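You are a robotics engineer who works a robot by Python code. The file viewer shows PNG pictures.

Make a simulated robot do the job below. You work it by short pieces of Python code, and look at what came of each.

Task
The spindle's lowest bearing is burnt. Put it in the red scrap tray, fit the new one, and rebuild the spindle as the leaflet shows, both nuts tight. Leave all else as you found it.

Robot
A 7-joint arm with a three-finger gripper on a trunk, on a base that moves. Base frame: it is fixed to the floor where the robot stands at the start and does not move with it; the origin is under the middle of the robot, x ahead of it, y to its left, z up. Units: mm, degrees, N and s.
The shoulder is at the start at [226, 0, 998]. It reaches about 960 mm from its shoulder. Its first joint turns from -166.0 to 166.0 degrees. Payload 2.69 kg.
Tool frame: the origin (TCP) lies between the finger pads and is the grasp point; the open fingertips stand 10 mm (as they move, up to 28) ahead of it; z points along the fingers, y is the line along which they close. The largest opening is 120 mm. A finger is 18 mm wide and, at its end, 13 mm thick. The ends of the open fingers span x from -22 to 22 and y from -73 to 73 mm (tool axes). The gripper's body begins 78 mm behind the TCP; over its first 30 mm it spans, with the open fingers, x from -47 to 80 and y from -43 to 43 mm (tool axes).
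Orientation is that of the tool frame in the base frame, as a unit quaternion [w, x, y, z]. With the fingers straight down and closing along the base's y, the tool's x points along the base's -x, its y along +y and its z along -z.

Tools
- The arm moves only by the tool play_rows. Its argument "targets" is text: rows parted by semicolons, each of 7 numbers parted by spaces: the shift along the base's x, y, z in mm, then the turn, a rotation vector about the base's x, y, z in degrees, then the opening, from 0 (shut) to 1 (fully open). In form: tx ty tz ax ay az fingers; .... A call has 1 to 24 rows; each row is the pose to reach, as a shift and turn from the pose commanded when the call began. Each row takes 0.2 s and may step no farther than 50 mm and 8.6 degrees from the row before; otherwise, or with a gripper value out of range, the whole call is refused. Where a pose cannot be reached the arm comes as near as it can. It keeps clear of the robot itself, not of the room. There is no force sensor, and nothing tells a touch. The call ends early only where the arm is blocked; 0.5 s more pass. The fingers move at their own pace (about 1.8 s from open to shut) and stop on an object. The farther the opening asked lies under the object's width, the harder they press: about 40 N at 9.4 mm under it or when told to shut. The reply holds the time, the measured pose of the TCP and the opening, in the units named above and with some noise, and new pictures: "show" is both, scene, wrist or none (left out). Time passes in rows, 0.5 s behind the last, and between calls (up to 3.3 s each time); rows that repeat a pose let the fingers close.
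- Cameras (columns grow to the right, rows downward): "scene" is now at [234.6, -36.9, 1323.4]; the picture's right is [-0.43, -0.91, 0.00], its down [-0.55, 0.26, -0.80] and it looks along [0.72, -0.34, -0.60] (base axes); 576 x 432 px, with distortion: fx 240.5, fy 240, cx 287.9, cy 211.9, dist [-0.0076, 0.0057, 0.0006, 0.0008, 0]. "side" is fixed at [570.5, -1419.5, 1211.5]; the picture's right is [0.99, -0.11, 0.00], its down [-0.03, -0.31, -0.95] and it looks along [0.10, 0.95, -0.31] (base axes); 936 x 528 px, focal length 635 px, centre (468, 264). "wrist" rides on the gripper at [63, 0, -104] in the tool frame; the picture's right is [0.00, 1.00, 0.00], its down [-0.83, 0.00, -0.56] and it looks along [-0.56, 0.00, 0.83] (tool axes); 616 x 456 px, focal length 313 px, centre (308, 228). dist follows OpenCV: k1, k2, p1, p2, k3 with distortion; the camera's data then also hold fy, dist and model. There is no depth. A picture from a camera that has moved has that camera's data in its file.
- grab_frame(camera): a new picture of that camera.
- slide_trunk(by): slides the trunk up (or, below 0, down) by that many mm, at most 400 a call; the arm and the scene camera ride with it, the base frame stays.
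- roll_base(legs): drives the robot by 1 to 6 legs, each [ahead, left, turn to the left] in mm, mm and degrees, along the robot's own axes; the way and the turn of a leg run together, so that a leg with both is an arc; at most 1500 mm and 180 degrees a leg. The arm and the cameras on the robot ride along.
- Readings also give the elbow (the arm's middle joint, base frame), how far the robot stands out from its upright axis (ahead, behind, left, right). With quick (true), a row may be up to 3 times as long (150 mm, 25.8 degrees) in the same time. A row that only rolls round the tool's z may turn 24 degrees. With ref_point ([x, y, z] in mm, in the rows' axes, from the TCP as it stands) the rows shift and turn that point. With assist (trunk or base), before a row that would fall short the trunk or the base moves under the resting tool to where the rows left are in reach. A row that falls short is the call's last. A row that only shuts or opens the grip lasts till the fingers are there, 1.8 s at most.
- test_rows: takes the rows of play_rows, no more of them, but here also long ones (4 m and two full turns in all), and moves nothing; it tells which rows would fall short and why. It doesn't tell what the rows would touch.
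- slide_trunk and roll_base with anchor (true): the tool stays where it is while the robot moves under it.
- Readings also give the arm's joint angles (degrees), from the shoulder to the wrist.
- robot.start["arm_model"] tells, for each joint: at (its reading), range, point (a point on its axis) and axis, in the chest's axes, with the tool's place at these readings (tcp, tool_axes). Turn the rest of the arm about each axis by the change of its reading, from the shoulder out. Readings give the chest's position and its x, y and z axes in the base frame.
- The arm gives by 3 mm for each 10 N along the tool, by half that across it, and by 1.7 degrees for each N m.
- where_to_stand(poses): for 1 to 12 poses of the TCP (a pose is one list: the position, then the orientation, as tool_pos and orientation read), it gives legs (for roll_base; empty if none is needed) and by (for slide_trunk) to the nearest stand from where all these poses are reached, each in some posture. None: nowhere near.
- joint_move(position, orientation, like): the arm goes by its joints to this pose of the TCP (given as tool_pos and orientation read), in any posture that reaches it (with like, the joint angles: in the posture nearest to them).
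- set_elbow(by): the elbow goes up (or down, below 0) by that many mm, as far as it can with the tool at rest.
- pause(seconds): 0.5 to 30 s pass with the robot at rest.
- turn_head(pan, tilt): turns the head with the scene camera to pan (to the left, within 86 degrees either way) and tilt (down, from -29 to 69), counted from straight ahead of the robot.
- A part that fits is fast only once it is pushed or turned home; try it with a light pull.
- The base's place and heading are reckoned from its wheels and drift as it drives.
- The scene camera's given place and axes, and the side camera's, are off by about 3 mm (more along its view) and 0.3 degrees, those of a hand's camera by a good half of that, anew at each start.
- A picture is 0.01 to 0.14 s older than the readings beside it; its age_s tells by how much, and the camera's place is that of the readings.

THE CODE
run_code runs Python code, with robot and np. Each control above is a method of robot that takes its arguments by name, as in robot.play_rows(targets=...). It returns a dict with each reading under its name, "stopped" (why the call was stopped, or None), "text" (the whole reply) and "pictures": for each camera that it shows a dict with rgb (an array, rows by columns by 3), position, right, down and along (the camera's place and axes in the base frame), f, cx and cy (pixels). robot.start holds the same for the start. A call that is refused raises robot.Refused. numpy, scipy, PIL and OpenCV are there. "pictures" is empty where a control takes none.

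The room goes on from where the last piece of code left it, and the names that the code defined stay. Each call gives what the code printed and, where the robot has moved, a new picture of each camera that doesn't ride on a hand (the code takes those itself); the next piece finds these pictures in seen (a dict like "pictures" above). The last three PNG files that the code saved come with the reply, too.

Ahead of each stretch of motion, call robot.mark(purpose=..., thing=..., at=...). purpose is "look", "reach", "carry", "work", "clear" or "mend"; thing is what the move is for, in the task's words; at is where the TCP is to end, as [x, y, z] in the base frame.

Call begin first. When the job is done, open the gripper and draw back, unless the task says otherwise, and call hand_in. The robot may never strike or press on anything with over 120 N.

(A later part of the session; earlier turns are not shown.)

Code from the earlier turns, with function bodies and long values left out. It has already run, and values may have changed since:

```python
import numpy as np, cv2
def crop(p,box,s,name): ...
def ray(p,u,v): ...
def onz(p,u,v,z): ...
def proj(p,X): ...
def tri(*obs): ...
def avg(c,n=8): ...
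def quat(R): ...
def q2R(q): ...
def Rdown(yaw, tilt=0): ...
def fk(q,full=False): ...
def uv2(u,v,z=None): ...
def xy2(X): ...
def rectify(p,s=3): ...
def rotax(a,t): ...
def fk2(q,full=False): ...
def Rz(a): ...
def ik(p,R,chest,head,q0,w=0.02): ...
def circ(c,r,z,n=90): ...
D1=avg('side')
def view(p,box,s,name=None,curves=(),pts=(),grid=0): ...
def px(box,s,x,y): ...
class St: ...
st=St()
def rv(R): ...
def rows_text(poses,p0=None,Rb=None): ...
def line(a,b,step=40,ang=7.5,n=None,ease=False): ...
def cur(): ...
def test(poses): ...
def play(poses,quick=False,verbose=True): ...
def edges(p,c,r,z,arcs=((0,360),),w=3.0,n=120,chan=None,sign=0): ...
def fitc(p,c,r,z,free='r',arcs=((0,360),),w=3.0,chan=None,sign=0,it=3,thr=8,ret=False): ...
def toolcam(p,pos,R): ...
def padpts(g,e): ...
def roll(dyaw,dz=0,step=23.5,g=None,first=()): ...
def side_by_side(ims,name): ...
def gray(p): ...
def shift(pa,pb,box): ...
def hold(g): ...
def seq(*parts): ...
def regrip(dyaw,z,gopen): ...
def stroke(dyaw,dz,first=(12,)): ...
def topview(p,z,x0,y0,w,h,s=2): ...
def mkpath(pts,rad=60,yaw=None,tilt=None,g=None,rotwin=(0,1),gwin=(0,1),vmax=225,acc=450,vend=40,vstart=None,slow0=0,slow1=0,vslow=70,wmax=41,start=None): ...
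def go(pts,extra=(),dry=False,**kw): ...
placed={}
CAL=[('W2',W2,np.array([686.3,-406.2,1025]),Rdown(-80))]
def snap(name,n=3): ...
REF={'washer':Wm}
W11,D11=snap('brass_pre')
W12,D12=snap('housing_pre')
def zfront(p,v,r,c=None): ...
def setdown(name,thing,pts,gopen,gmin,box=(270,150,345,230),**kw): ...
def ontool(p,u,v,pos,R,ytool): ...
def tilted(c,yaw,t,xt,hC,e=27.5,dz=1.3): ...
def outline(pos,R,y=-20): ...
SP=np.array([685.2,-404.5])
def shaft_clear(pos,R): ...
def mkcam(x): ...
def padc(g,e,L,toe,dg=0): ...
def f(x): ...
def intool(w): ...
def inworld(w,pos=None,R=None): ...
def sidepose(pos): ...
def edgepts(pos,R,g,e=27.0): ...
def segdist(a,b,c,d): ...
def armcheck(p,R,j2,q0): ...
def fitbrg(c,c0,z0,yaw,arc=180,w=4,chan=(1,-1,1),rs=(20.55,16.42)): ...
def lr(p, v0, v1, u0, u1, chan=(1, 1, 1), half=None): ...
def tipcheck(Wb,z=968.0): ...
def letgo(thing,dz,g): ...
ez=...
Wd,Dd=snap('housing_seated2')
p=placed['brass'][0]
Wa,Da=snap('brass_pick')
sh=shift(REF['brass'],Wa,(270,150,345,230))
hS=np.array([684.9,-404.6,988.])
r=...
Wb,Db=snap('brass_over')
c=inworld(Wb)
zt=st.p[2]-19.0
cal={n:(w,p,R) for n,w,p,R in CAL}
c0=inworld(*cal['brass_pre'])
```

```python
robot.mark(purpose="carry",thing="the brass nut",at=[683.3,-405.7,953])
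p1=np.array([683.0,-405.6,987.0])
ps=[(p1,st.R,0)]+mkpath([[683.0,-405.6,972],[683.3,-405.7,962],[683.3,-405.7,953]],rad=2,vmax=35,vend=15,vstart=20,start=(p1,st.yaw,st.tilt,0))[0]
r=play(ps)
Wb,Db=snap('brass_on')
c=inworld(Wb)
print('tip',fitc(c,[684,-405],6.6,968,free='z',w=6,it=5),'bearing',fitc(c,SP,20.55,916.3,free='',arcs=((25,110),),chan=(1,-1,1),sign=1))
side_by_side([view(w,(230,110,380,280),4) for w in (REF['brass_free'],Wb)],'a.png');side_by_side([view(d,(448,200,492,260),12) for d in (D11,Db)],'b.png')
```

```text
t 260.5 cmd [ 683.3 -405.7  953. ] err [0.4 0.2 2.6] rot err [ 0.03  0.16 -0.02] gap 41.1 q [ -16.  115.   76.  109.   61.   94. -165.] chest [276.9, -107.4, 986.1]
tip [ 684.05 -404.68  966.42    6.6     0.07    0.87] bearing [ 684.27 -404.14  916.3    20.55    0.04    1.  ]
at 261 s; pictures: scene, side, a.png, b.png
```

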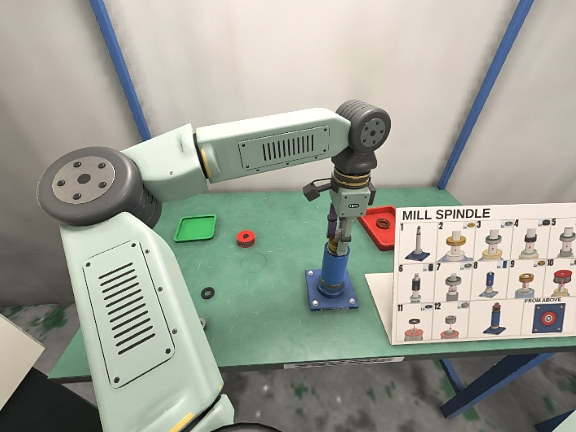

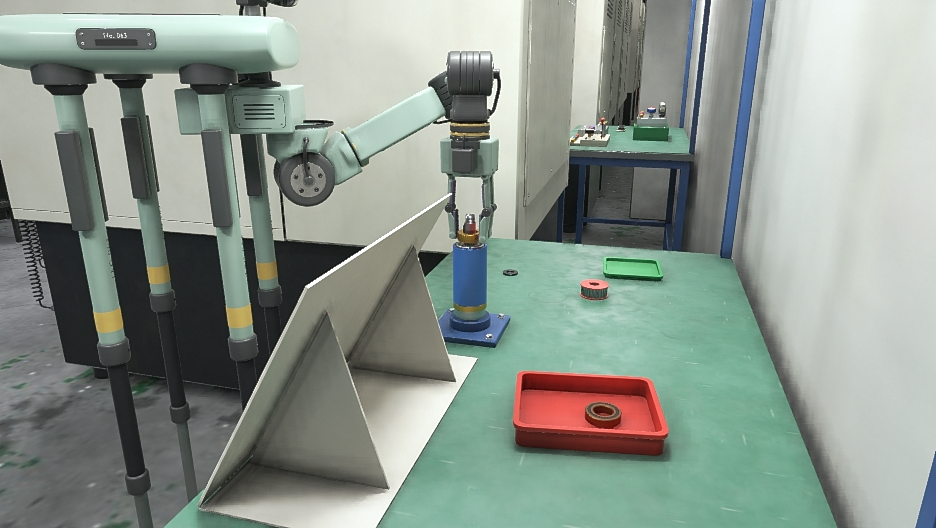

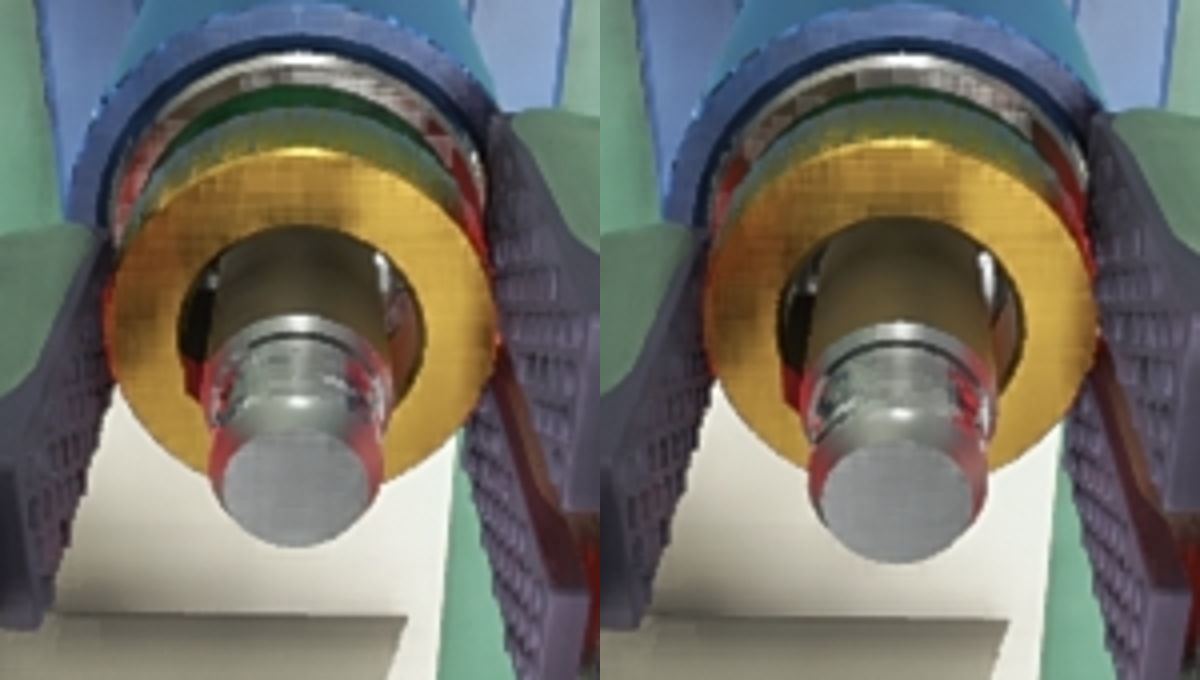

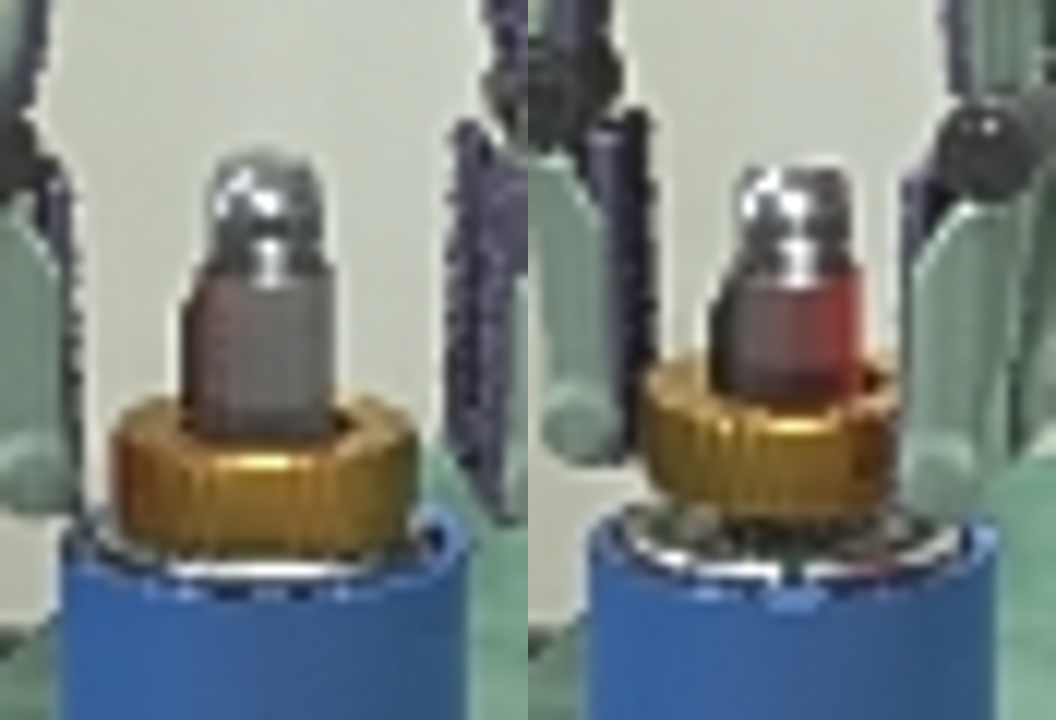

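```python
def stroke_about(dyaw,dz,c0,c1,first=(12,)):
    ps=roll(dyaw,dz,first=[np.sign(dyaw)*f for f in first]);off=np.r_[st.p[:2]-c0,0];out=[]
    A=np.r_[[np.sign(dyaw)*f for f in first]];n=len(ps)-len(first);a0=A[-1];A=np.r_[A,a0+(dyaw-a0)*np.arange(1,n+1)/n]
    for a,(p,R,g) in zip(A,ps):
        c=np.array(c0)+(np.array(c1)-c0)*a/dyaw;out.append((np.r_[c,p[2]]+Rz(a)@off,R,g))
    r=play(out);st.yaw+=dyaw;return r
def nutz(Dx,r_=20.5,u=(468,473),v=(228,242)):
    a=Dx['rgb'][v[0]:v[1],u[0]:u[1]].astype(float).sum(2).mean(1);return a
robot.mark(purpose="work",thing="the brass nut",at=[684,-405.6,951.6])
try: r=stroke_about(-336,-1.4,np.array([684.06,-405.0]),np.array([684.7,-404.8]))
except robot.Refused as e: print('refused',e)
Wc,Dc=snap('brass_s1')
c=inworld(Wc)
print('tip',fitc(c,[684.7,-405],6.6,967,free='z',w=6,it=5))
side_by_side([view(w,(230,110,380,280),4) for w in (Wb,Wc)],'a.png');side_by_side([view(d,(448,200,492,260),12) for d in (D11,Db,Dc)],'b.png')
```

```text
t 263.9 cmd [ 684.29 -405.75  951.6 ] err [0.81 0.05 0.7 ] rot err [-0.33  0.16 -0.06] gap 41.1 q [-13. 105.  69. 109.  68. 104. 167.] chest [276.9, -107.4, 985.9]
tip [ 684.57 -405.03  966.11    6.6     0.04    0.88]
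at 264 s; pictures: scene, side, a.png, b.png
```

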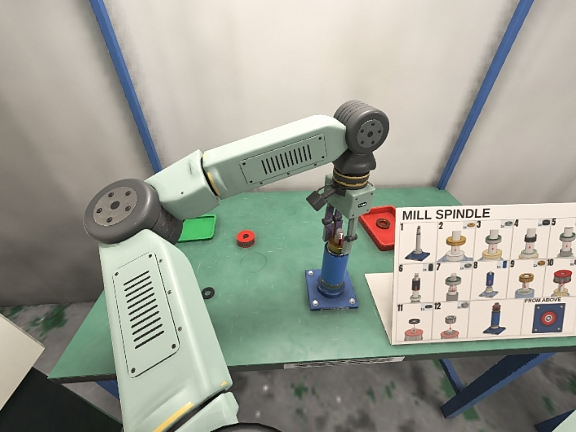

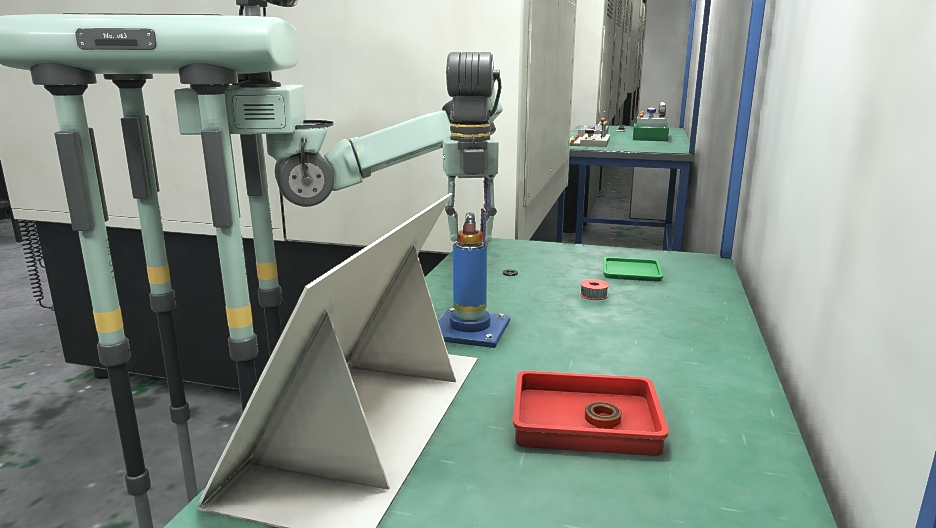

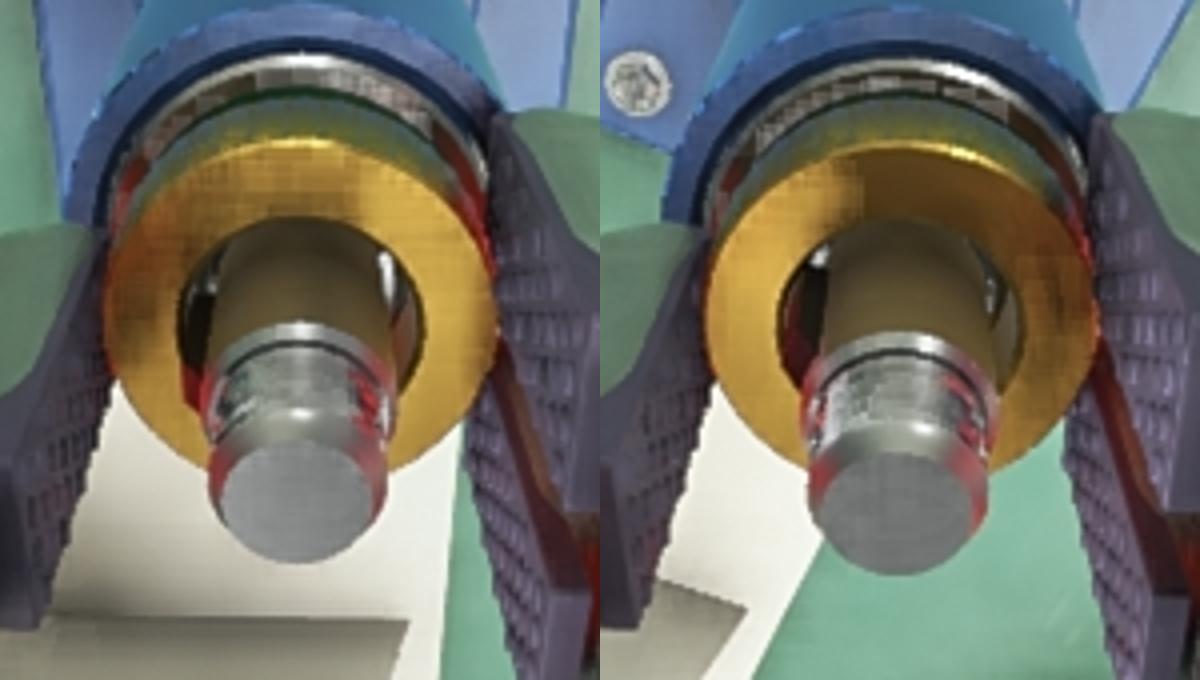

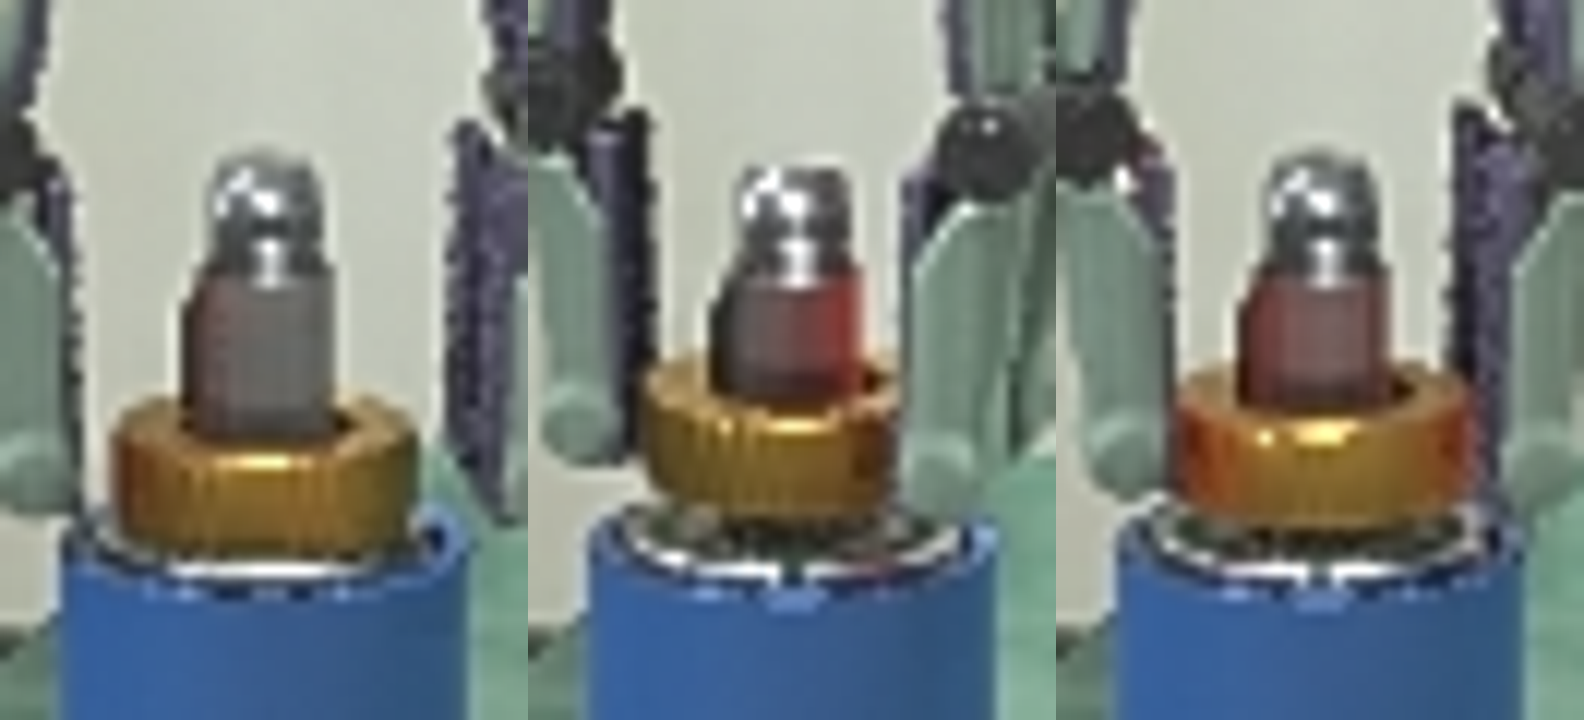

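```python
SPn=np.array([684.7,-404.8])
def regrip2(dyaw,z,gopen,c):
    def back():
        ps=roll(dyaw,z-st.p[2]);n=len(ps);return [(np.r_[st.p[:2]+(c-st.p[:2])*(i+1)/n,p[2]],R,g) for i,(p,R,g) in enumerate(ps)]
    r=play(seq(lambda:hold(gopen),back,lambda:hold(0)));st.yaw+=dyaw;return r
def lag(r): return rv(q2R(r['orientation'])@st.R.T)[2]
for k,z in enumerate((953.2,951.8)):
    robot.mark(purpose="work",thing="the brass nut",at=[*SPn,z-1.6])
    regrip2(336,z,52,SPn)
    r=stroke(-336,-1.6);print('lag',lag(r))
    if lag(r)>1: break
Wd,Dd=snap('brass_s3')
side_by_side([view(d,(448,200,492,260),12) for d in (D11,Dc,Dd)],'b.png');side_by_side([view(w,(230,110,380,280),4) for w in (Wc,Wd)],'a.png')
print(shift(D11,Dd,(460,232,480,241)),shift(D11,Dc,(460,232,480,241)))
```

```text
t 268.9 cmd [ 684.7 -404.8  953.2] err [ 0.1 -0.8 -0.1] rot err [ 0.16 -0.03  0.4 ] gap 40.7 q [ -17.  116.   76.  110.   61.   93. -165.] chest [277.5, -106.4, 987.1]
t 272.4 cmd [ 684.7 -404.8  951.6] err [-0.1  0.2 -0.6] rot err [-0.16 -0.   -0.06] gap 40.7 q [-12. 102.  68. 110.  71. 107. 166.] chest [276.2, -107.6, 986.5]
lag -0.0552097485120806
t 277.1 cmd [ 684.7 -404.8  951.8] err [ 0.2  0.5 -0.6] rot err [-0.03 -0.16  0.24] gap 40.7 q [ -17.  117.   77.  110.   61.   92. -164.] chest [277.1, -107.3, 986.7]
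t 280.6 cmd [ 684.7 -404.8  950.2] err [0.7 0.  0.1] rot err [ 0.08 -0.08 -0.06] gap 40.7 q [-12. 102.  68. 110.  70. 106. 166.] chest [277.1, -107.3, 986.3]
lag -0.055209766915567504
(np.float64(0.0), np.float64(-1.0), 0.92) (np.float64(0.09999999999999964), np.float64(-2.7), 0.87)
at 281 s; pictures: scene, side, b.png, a.png
```

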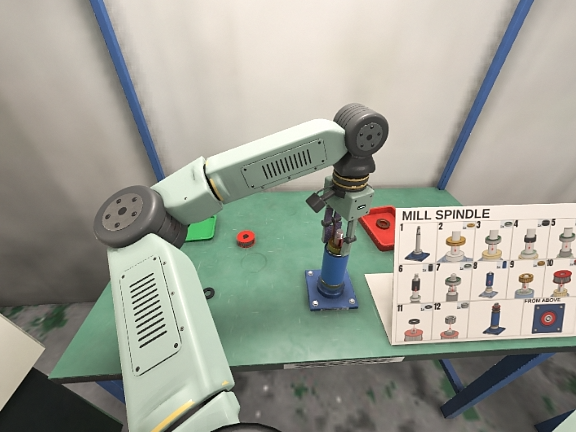

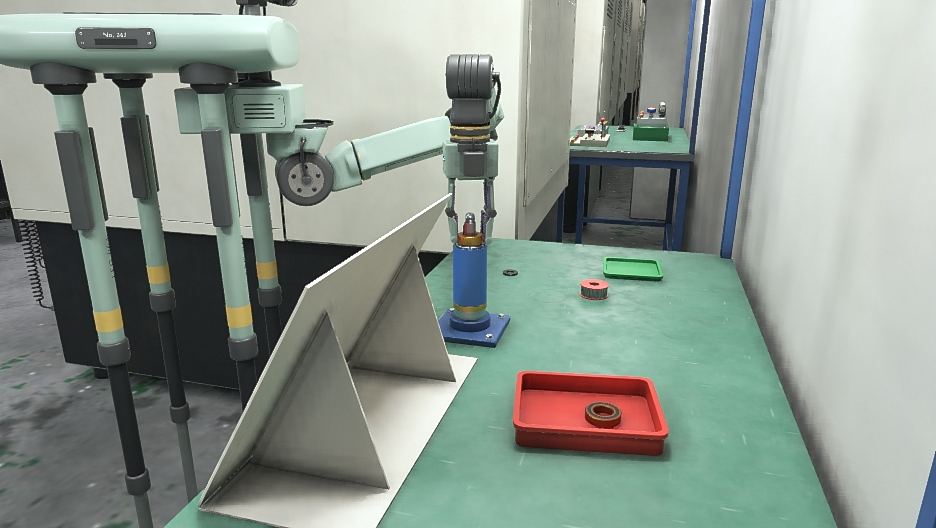

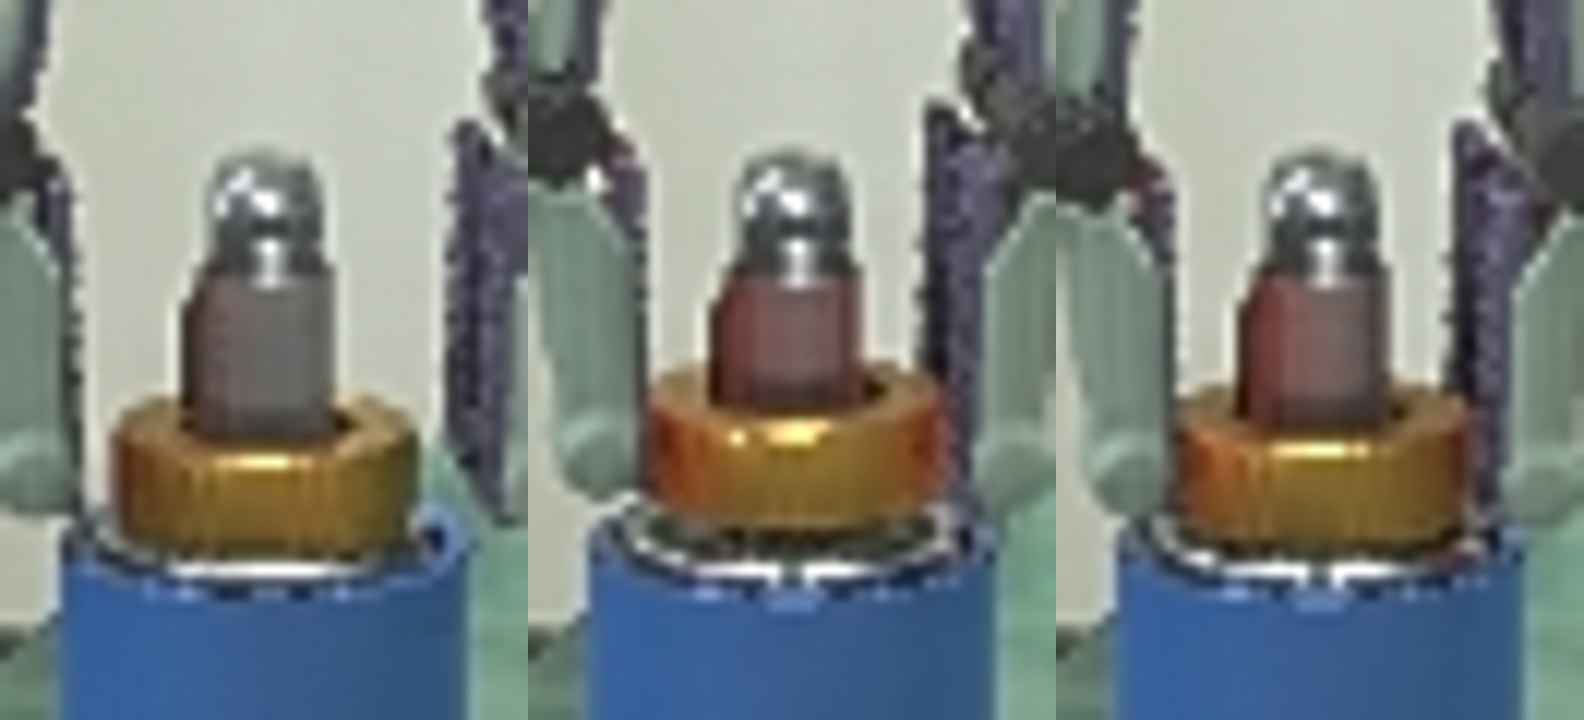

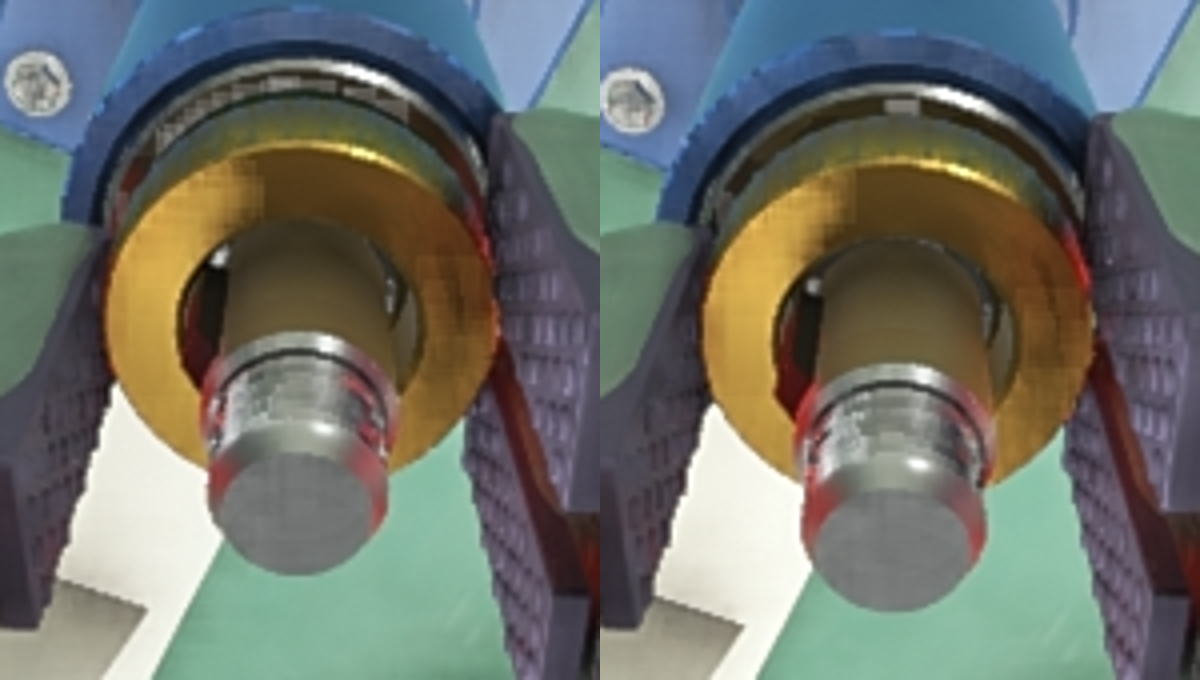

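```python
robot.mark(purpose="work",thing="the brass nut",at=[*SPn,949.3])
regrip2(336,950.9,52,SPn)
r=stroke(-336,-1.5);print('lag',lag(r))
De=avg('side',4);print(shift(D11,De,(460,232,480,241)))
if lag(r)<1:
    regrip2(180,949.6,52,SPn)
    Wp=avg('wrist',3)
    r=stroke(-120,-0.5);print('lag',lag(r))
Wd,Dd=snap('brass_s5')
side_by_side([view(d,(448,200,492,260),12) for d in (D11,De,Dd)],'b.png');side_by_side([view(w,(230,110,380,280),4) for w in (Wp,Wd)],'a.png')
print(shift(D11,Dd,(460,232,480,241)))
```

```text
t 285.3 cmd [ 684.7 -404.8  950.9] err [ 0.5  0.  -0.2] rot err [0.   0.   0.08] gap 40.9 q [ -17.  117.   77.  110.   60.   92. -164.] chest [276.9, -106.4, 985.1]
t 288.8 cmd [ 684.7 -404.8  949.4] err [0.8 0.2 0.2] rot err [ 0.08  0.08 -0.22] gap 40.7 q [-13. 103.  68. 110.  70. 105. 166.] chest [276.1, -106.9, 985.4]
lag -0.21724822682806066
(np.float64(-0.09999999999999964), np.float64(0.0), 0.9)
t 292.1 cmd [ 684.7 -404.8  949.6] err [ 1.  -0.2  0.5] rot err [ 0.    0.   -0.22] gap 41.1 q [-16. 112.  75. 110.  64.  96. -10.] chest [278.0, -106.1, 987.2]
t 294.0 cmd [ 684.7 -404.8  949.1] err [-0.1 -0.6  0. ] rot err [0.03 0.11 0.34] gap 41.0 q [-14. 106.  71. 110.  68. 102. 107.] chest [277.6, -107.1, 985.6]
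lag 0.34440982098597817
(np.float64(-2.8), np.float64(-4.5), 0.2)
at 294 s; pictures: scene, side, b.png, a.png
```

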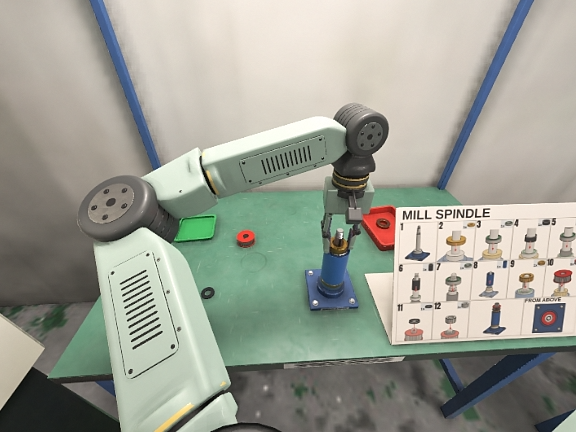

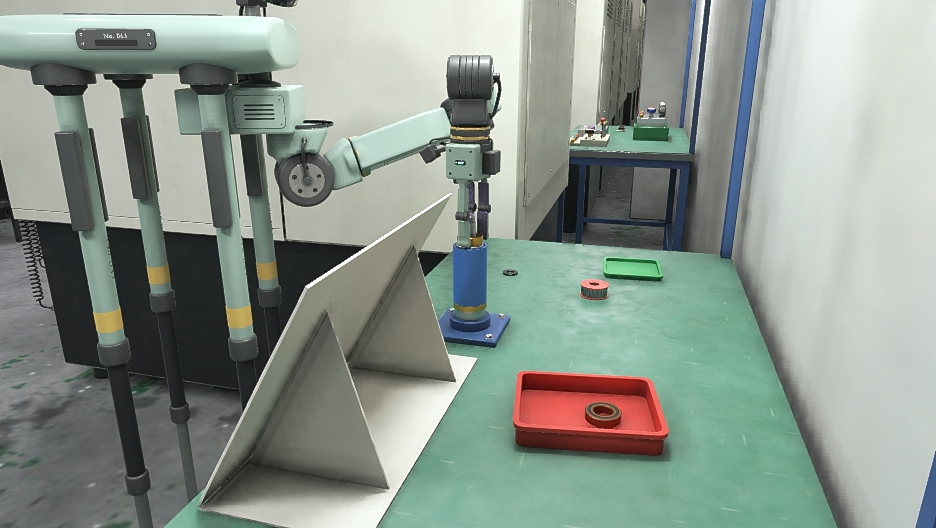

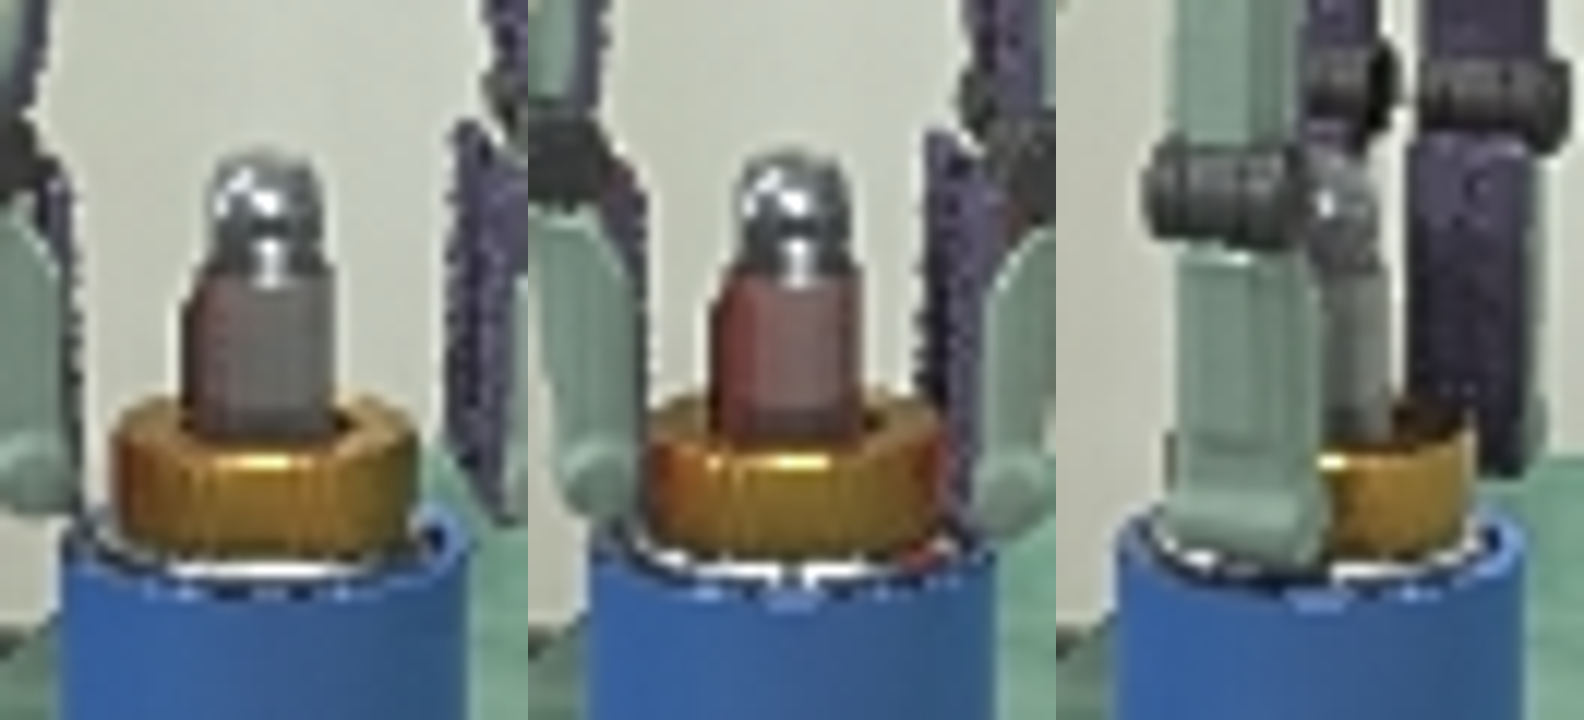

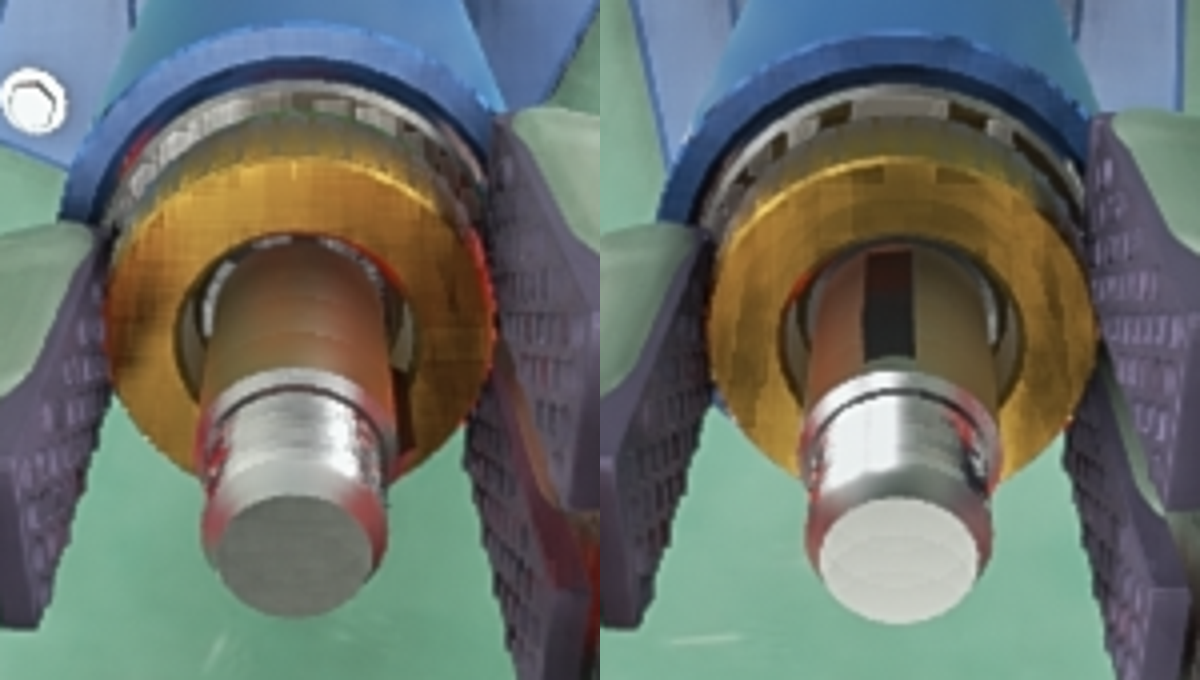

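```python
def turn(dyaw,dz=0,step=10):
    r=play(roll(dyaw,dz,step=step));st.yaw+=dyaw;print('  lag',round(lag(r),2),'J7',r['joint angles'][6]);return r
r=turn(-28,-0.1)
Wq=avg('wrist',3)
if lag(r)<1.5:
    r=turn(-30,-0.1)
Wr=avg('wrist',3)
side_by_side([view(w,(245,125,365,185),7) for w in (Wd,Wq)],'a.png');view(Wr,(245,125,365,185),7,'b.png')
```

```text
t 294.9 cmd [ 684.7 -404.8  949. ] err [-0.1 -0.6  0.2] rot err [0.05 0.1  0.82] gap 41.0 q [-14. 105.  70. 110.  68. 103. 134.] chest [278.2, -107.3, 986.2]
  lag 0.82 J7 134.1
t 295.8 cmd [ 684.7 -404.8  948.9] err [-0.3 -0.4  0.3] rot err [0.07 0.25 0.62] gap 41.0 q [-13. 105.  70. 110.  69. 103. 164.] chest [278.3, -107.2, 986.2]
  lag 0.62 J7 164.1
at 296 s; pictures: scene, side, a.png, b.png
```

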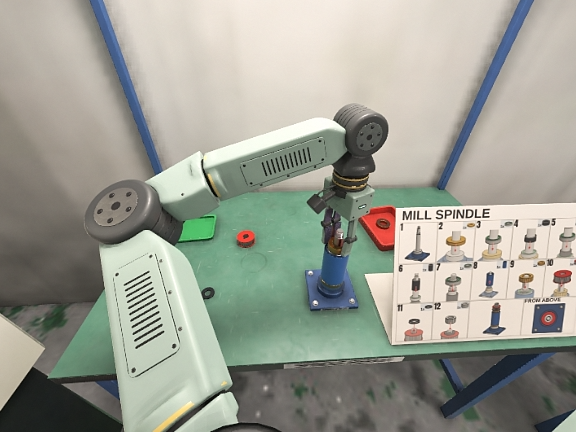

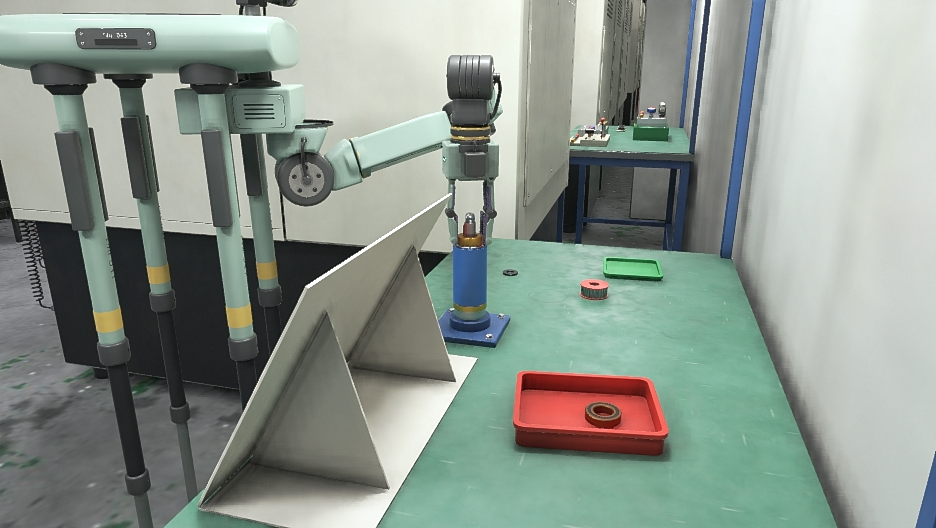

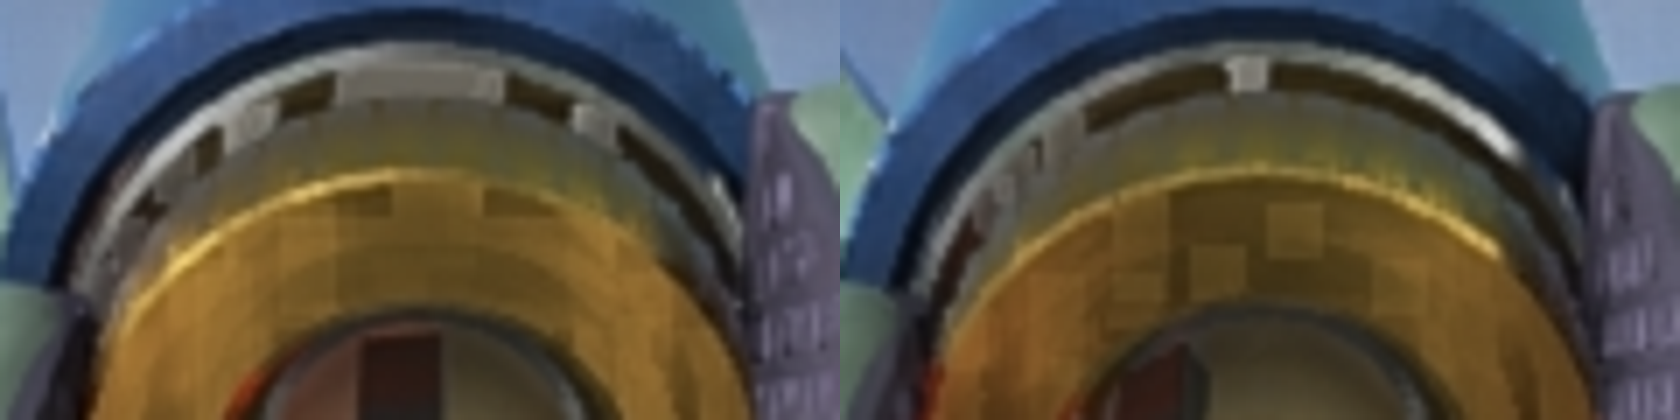

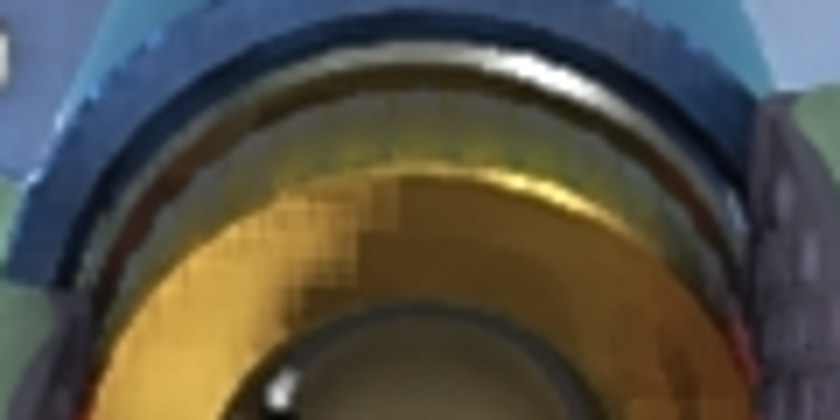

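```python
import inspect
Wn,Dn=snap('brass_end',8)
side_by_side([view(D1,(430,150,510,330),5),view(D11,(430,150,510,330),5),view(Dn,(430,150,510,330),5)],'a.png')
view(Wn,(0,0,616,456),1.6,'b.png')
```

```text
at 296 s; pictures: a.png, b.png
```

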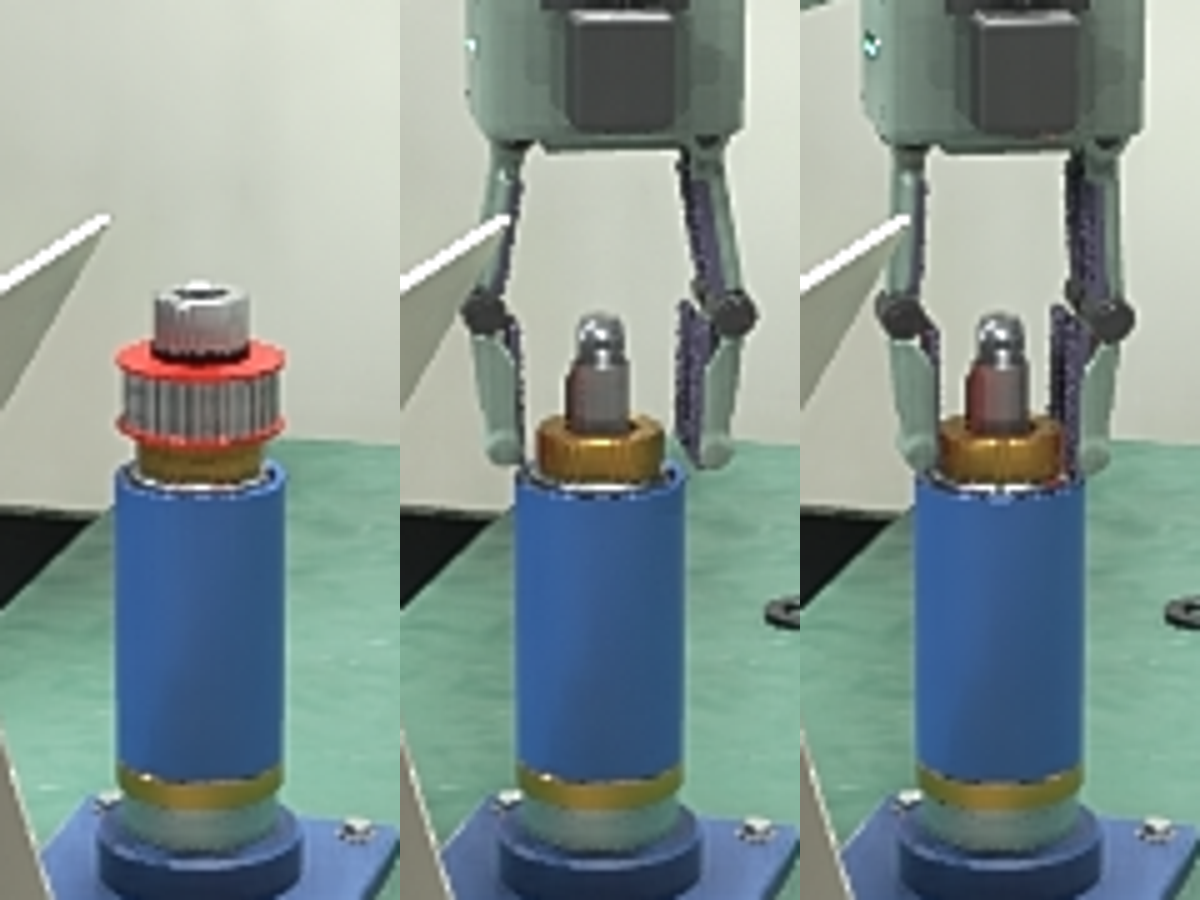

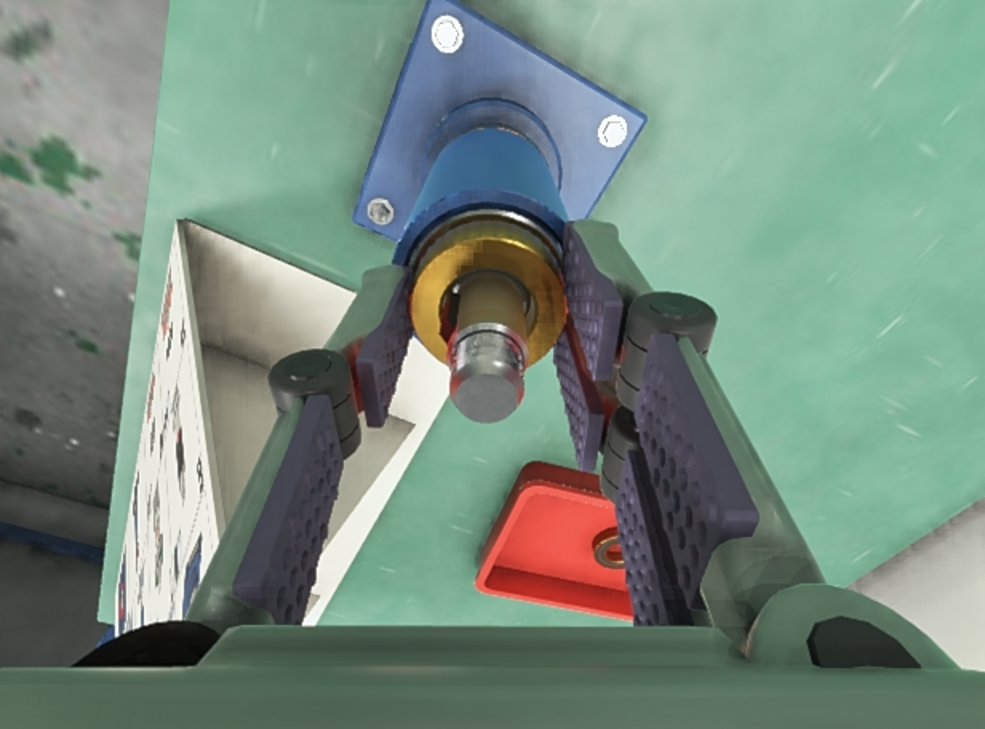

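```python
for i,l in enumerate(st.log):
    p,R,g,tp,o,gap,q=l
    if abs(p[0]-685)<4 and abs(p[1]+405)<4 and (940<p[2]<1000):
        yaw=np.degrees(np.arctan2(-R[1,0],-R[0,0]))
        print(i,np.round(p,1),'yaw',round(yaw),'g',g,'gap',gap,'err',np.round(np.array(tp)-p,1),'rot',np.round(rv(q2R(o)@R.T),2),'J7',q[6])
print([c[0] for c in CAL][-15:])
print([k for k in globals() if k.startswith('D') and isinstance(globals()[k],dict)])
```

```text
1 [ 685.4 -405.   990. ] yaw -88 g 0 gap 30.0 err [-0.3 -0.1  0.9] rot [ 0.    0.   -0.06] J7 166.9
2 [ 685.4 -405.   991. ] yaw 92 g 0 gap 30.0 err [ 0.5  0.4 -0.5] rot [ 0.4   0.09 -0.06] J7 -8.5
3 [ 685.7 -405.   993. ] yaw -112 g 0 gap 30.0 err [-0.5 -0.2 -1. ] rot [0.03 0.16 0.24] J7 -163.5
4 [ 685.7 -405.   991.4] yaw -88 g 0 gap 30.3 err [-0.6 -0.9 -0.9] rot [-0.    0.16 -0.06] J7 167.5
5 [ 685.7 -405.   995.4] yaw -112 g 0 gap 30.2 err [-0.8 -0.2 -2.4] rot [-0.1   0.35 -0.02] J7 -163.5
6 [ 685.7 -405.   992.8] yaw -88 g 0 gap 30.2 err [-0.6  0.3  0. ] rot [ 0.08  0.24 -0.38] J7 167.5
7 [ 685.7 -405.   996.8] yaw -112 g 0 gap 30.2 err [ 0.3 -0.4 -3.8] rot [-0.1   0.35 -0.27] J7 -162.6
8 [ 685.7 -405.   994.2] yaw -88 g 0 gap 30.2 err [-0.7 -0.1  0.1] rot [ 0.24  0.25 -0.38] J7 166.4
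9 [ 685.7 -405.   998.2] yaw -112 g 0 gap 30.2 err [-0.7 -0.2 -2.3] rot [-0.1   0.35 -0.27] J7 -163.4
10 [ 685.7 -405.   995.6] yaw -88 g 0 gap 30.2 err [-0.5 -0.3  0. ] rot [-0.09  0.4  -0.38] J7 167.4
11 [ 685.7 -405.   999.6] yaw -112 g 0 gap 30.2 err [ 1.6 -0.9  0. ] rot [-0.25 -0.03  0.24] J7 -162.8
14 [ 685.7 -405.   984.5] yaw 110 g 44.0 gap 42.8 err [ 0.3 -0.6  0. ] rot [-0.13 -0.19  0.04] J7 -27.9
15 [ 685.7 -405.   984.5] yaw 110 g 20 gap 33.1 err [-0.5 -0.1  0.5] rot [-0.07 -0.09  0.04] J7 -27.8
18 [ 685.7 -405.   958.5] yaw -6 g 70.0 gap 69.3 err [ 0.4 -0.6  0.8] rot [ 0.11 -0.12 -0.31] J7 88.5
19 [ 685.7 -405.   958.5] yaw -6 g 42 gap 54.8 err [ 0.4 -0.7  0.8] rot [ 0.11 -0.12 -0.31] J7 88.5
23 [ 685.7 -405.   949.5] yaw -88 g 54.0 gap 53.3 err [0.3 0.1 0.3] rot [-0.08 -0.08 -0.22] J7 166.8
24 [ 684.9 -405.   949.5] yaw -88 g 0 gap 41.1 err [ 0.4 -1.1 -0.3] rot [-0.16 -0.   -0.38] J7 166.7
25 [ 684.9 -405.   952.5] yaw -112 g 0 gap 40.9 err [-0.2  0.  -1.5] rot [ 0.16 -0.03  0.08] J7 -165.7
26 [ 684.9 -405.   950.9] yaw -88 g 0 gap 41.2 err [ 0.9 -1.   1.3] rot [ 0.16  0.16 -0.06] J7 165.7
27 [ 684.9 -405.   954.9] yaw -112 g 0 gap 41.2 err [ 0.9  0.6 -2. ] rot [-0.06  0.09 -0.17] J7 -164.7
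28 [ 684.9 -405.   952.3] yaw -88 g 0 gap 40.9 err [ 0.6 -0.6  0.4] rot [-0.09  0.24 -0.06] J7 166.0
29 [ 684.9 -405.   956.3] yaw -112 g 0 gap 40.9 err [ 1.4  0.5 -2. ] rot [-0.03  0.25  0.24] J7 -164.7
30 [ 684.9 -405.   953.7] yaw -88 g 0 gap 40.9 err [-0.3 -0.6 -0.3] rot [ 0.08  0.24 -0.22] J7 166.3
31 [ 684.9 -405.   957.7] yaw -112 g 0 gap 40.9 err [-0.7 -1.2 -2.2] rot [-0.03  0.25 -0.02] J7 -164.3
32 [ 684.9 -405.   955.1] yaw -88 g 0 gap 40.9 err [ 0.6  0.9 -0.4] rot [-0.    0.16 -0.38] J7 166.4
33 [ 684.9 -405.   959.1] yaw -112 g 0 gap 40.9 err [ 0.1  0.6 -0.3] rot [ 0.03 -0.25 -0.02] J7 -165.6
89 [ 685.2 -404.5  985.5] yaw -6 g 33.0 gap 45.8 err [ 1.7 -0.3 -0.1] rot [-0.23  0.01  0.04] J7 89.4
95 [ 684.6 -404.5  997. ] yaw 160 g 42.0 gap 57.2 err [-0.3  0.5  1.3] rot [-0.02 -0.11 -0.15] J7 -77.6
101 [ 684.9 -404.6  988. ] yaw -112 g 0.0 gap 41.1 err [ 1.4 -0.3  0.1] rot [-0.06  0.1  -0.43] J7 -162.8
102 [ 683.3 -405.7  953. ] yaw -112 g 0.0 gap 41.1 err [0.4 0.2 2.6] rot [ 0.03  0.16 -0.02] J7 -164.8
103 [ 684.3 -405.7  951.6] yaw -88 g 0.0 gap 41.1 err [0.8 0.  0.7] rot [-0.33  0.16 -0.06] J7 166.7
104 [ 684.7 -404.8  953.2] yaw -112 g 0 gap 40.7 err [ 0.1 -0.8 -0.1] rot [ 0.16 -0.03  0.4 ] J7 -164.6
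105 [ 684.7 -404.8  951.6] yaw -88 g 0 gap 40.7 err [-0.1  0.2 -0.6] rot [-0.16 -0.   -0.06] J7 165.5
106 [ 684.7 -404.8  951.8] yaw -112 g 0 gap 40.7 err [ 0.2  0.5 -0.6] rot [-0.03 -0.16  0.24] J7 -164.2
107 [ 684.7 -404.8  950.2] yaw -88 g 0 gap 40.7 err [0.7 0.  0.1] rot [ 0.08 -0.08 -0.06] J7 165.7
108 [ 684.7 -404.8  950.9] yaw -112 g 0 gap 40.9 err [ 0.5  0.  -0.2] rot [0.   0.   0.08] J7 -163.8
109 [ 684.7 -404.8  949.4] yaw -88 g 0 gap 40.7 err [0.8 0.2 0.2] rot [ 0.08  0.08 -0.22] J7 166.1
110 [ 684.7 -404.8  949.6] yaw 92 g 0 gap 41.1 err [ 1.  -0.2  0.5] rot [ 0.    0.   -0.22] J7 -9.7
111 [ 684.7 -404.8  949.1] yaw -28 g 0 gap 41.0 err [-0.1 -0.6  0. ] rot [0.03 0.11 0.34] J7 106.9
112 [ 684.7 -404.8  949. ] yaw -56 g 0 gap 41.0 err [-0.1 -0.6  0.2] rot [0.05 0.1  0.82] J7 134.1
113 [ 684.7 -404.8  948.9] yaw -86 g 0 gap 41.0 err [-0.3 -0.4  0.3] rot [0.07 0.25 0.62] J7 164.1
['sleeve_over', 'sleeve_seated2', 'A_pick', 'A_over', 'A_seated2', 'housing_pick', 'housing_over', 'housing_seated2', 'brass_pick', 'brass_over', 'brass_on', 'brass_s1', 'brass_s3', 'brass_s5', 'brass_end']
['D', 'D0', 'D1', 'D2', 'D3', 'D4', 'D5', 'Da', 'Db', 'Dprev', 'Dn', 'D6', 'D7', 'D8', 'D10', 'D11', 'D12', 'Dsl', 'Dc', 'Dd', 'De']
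at 296 s; pictures: none, as the robot has not moved
```

```python
for c in CAL[-6:]:
    print(c[0],c[2],round(np.degrees(np.arctan2(-c[3][1,0],-c[3][0,0]))))
Dn=avg('side',24);Wn=avg('wrist',16)
side_by_side([view(X,(450,222,490,256),9) for X in (D11,Dd,De,Dn)],'a.png')
side_by_side([view(CAL[-2][1],(245,120,365,240),6),view(Wn,(245,120,365,240),6)],'b.png')
```

```text
brass_over [ 684.9 -404.6  988. ] -112
brass_on [ 683.3 -405.7  953. ] -112
brass_s1 [ 684.29 -405.75  951.6 ] -88
brass_s3 [ 684.7 -404.8  950.2] -88
brass_s5 [ 684.7 -404.8  949.1] -28
brass_end [ 684.7 -404.8  948.9] -86
at 296 s; pictures: a.png, b.png
```

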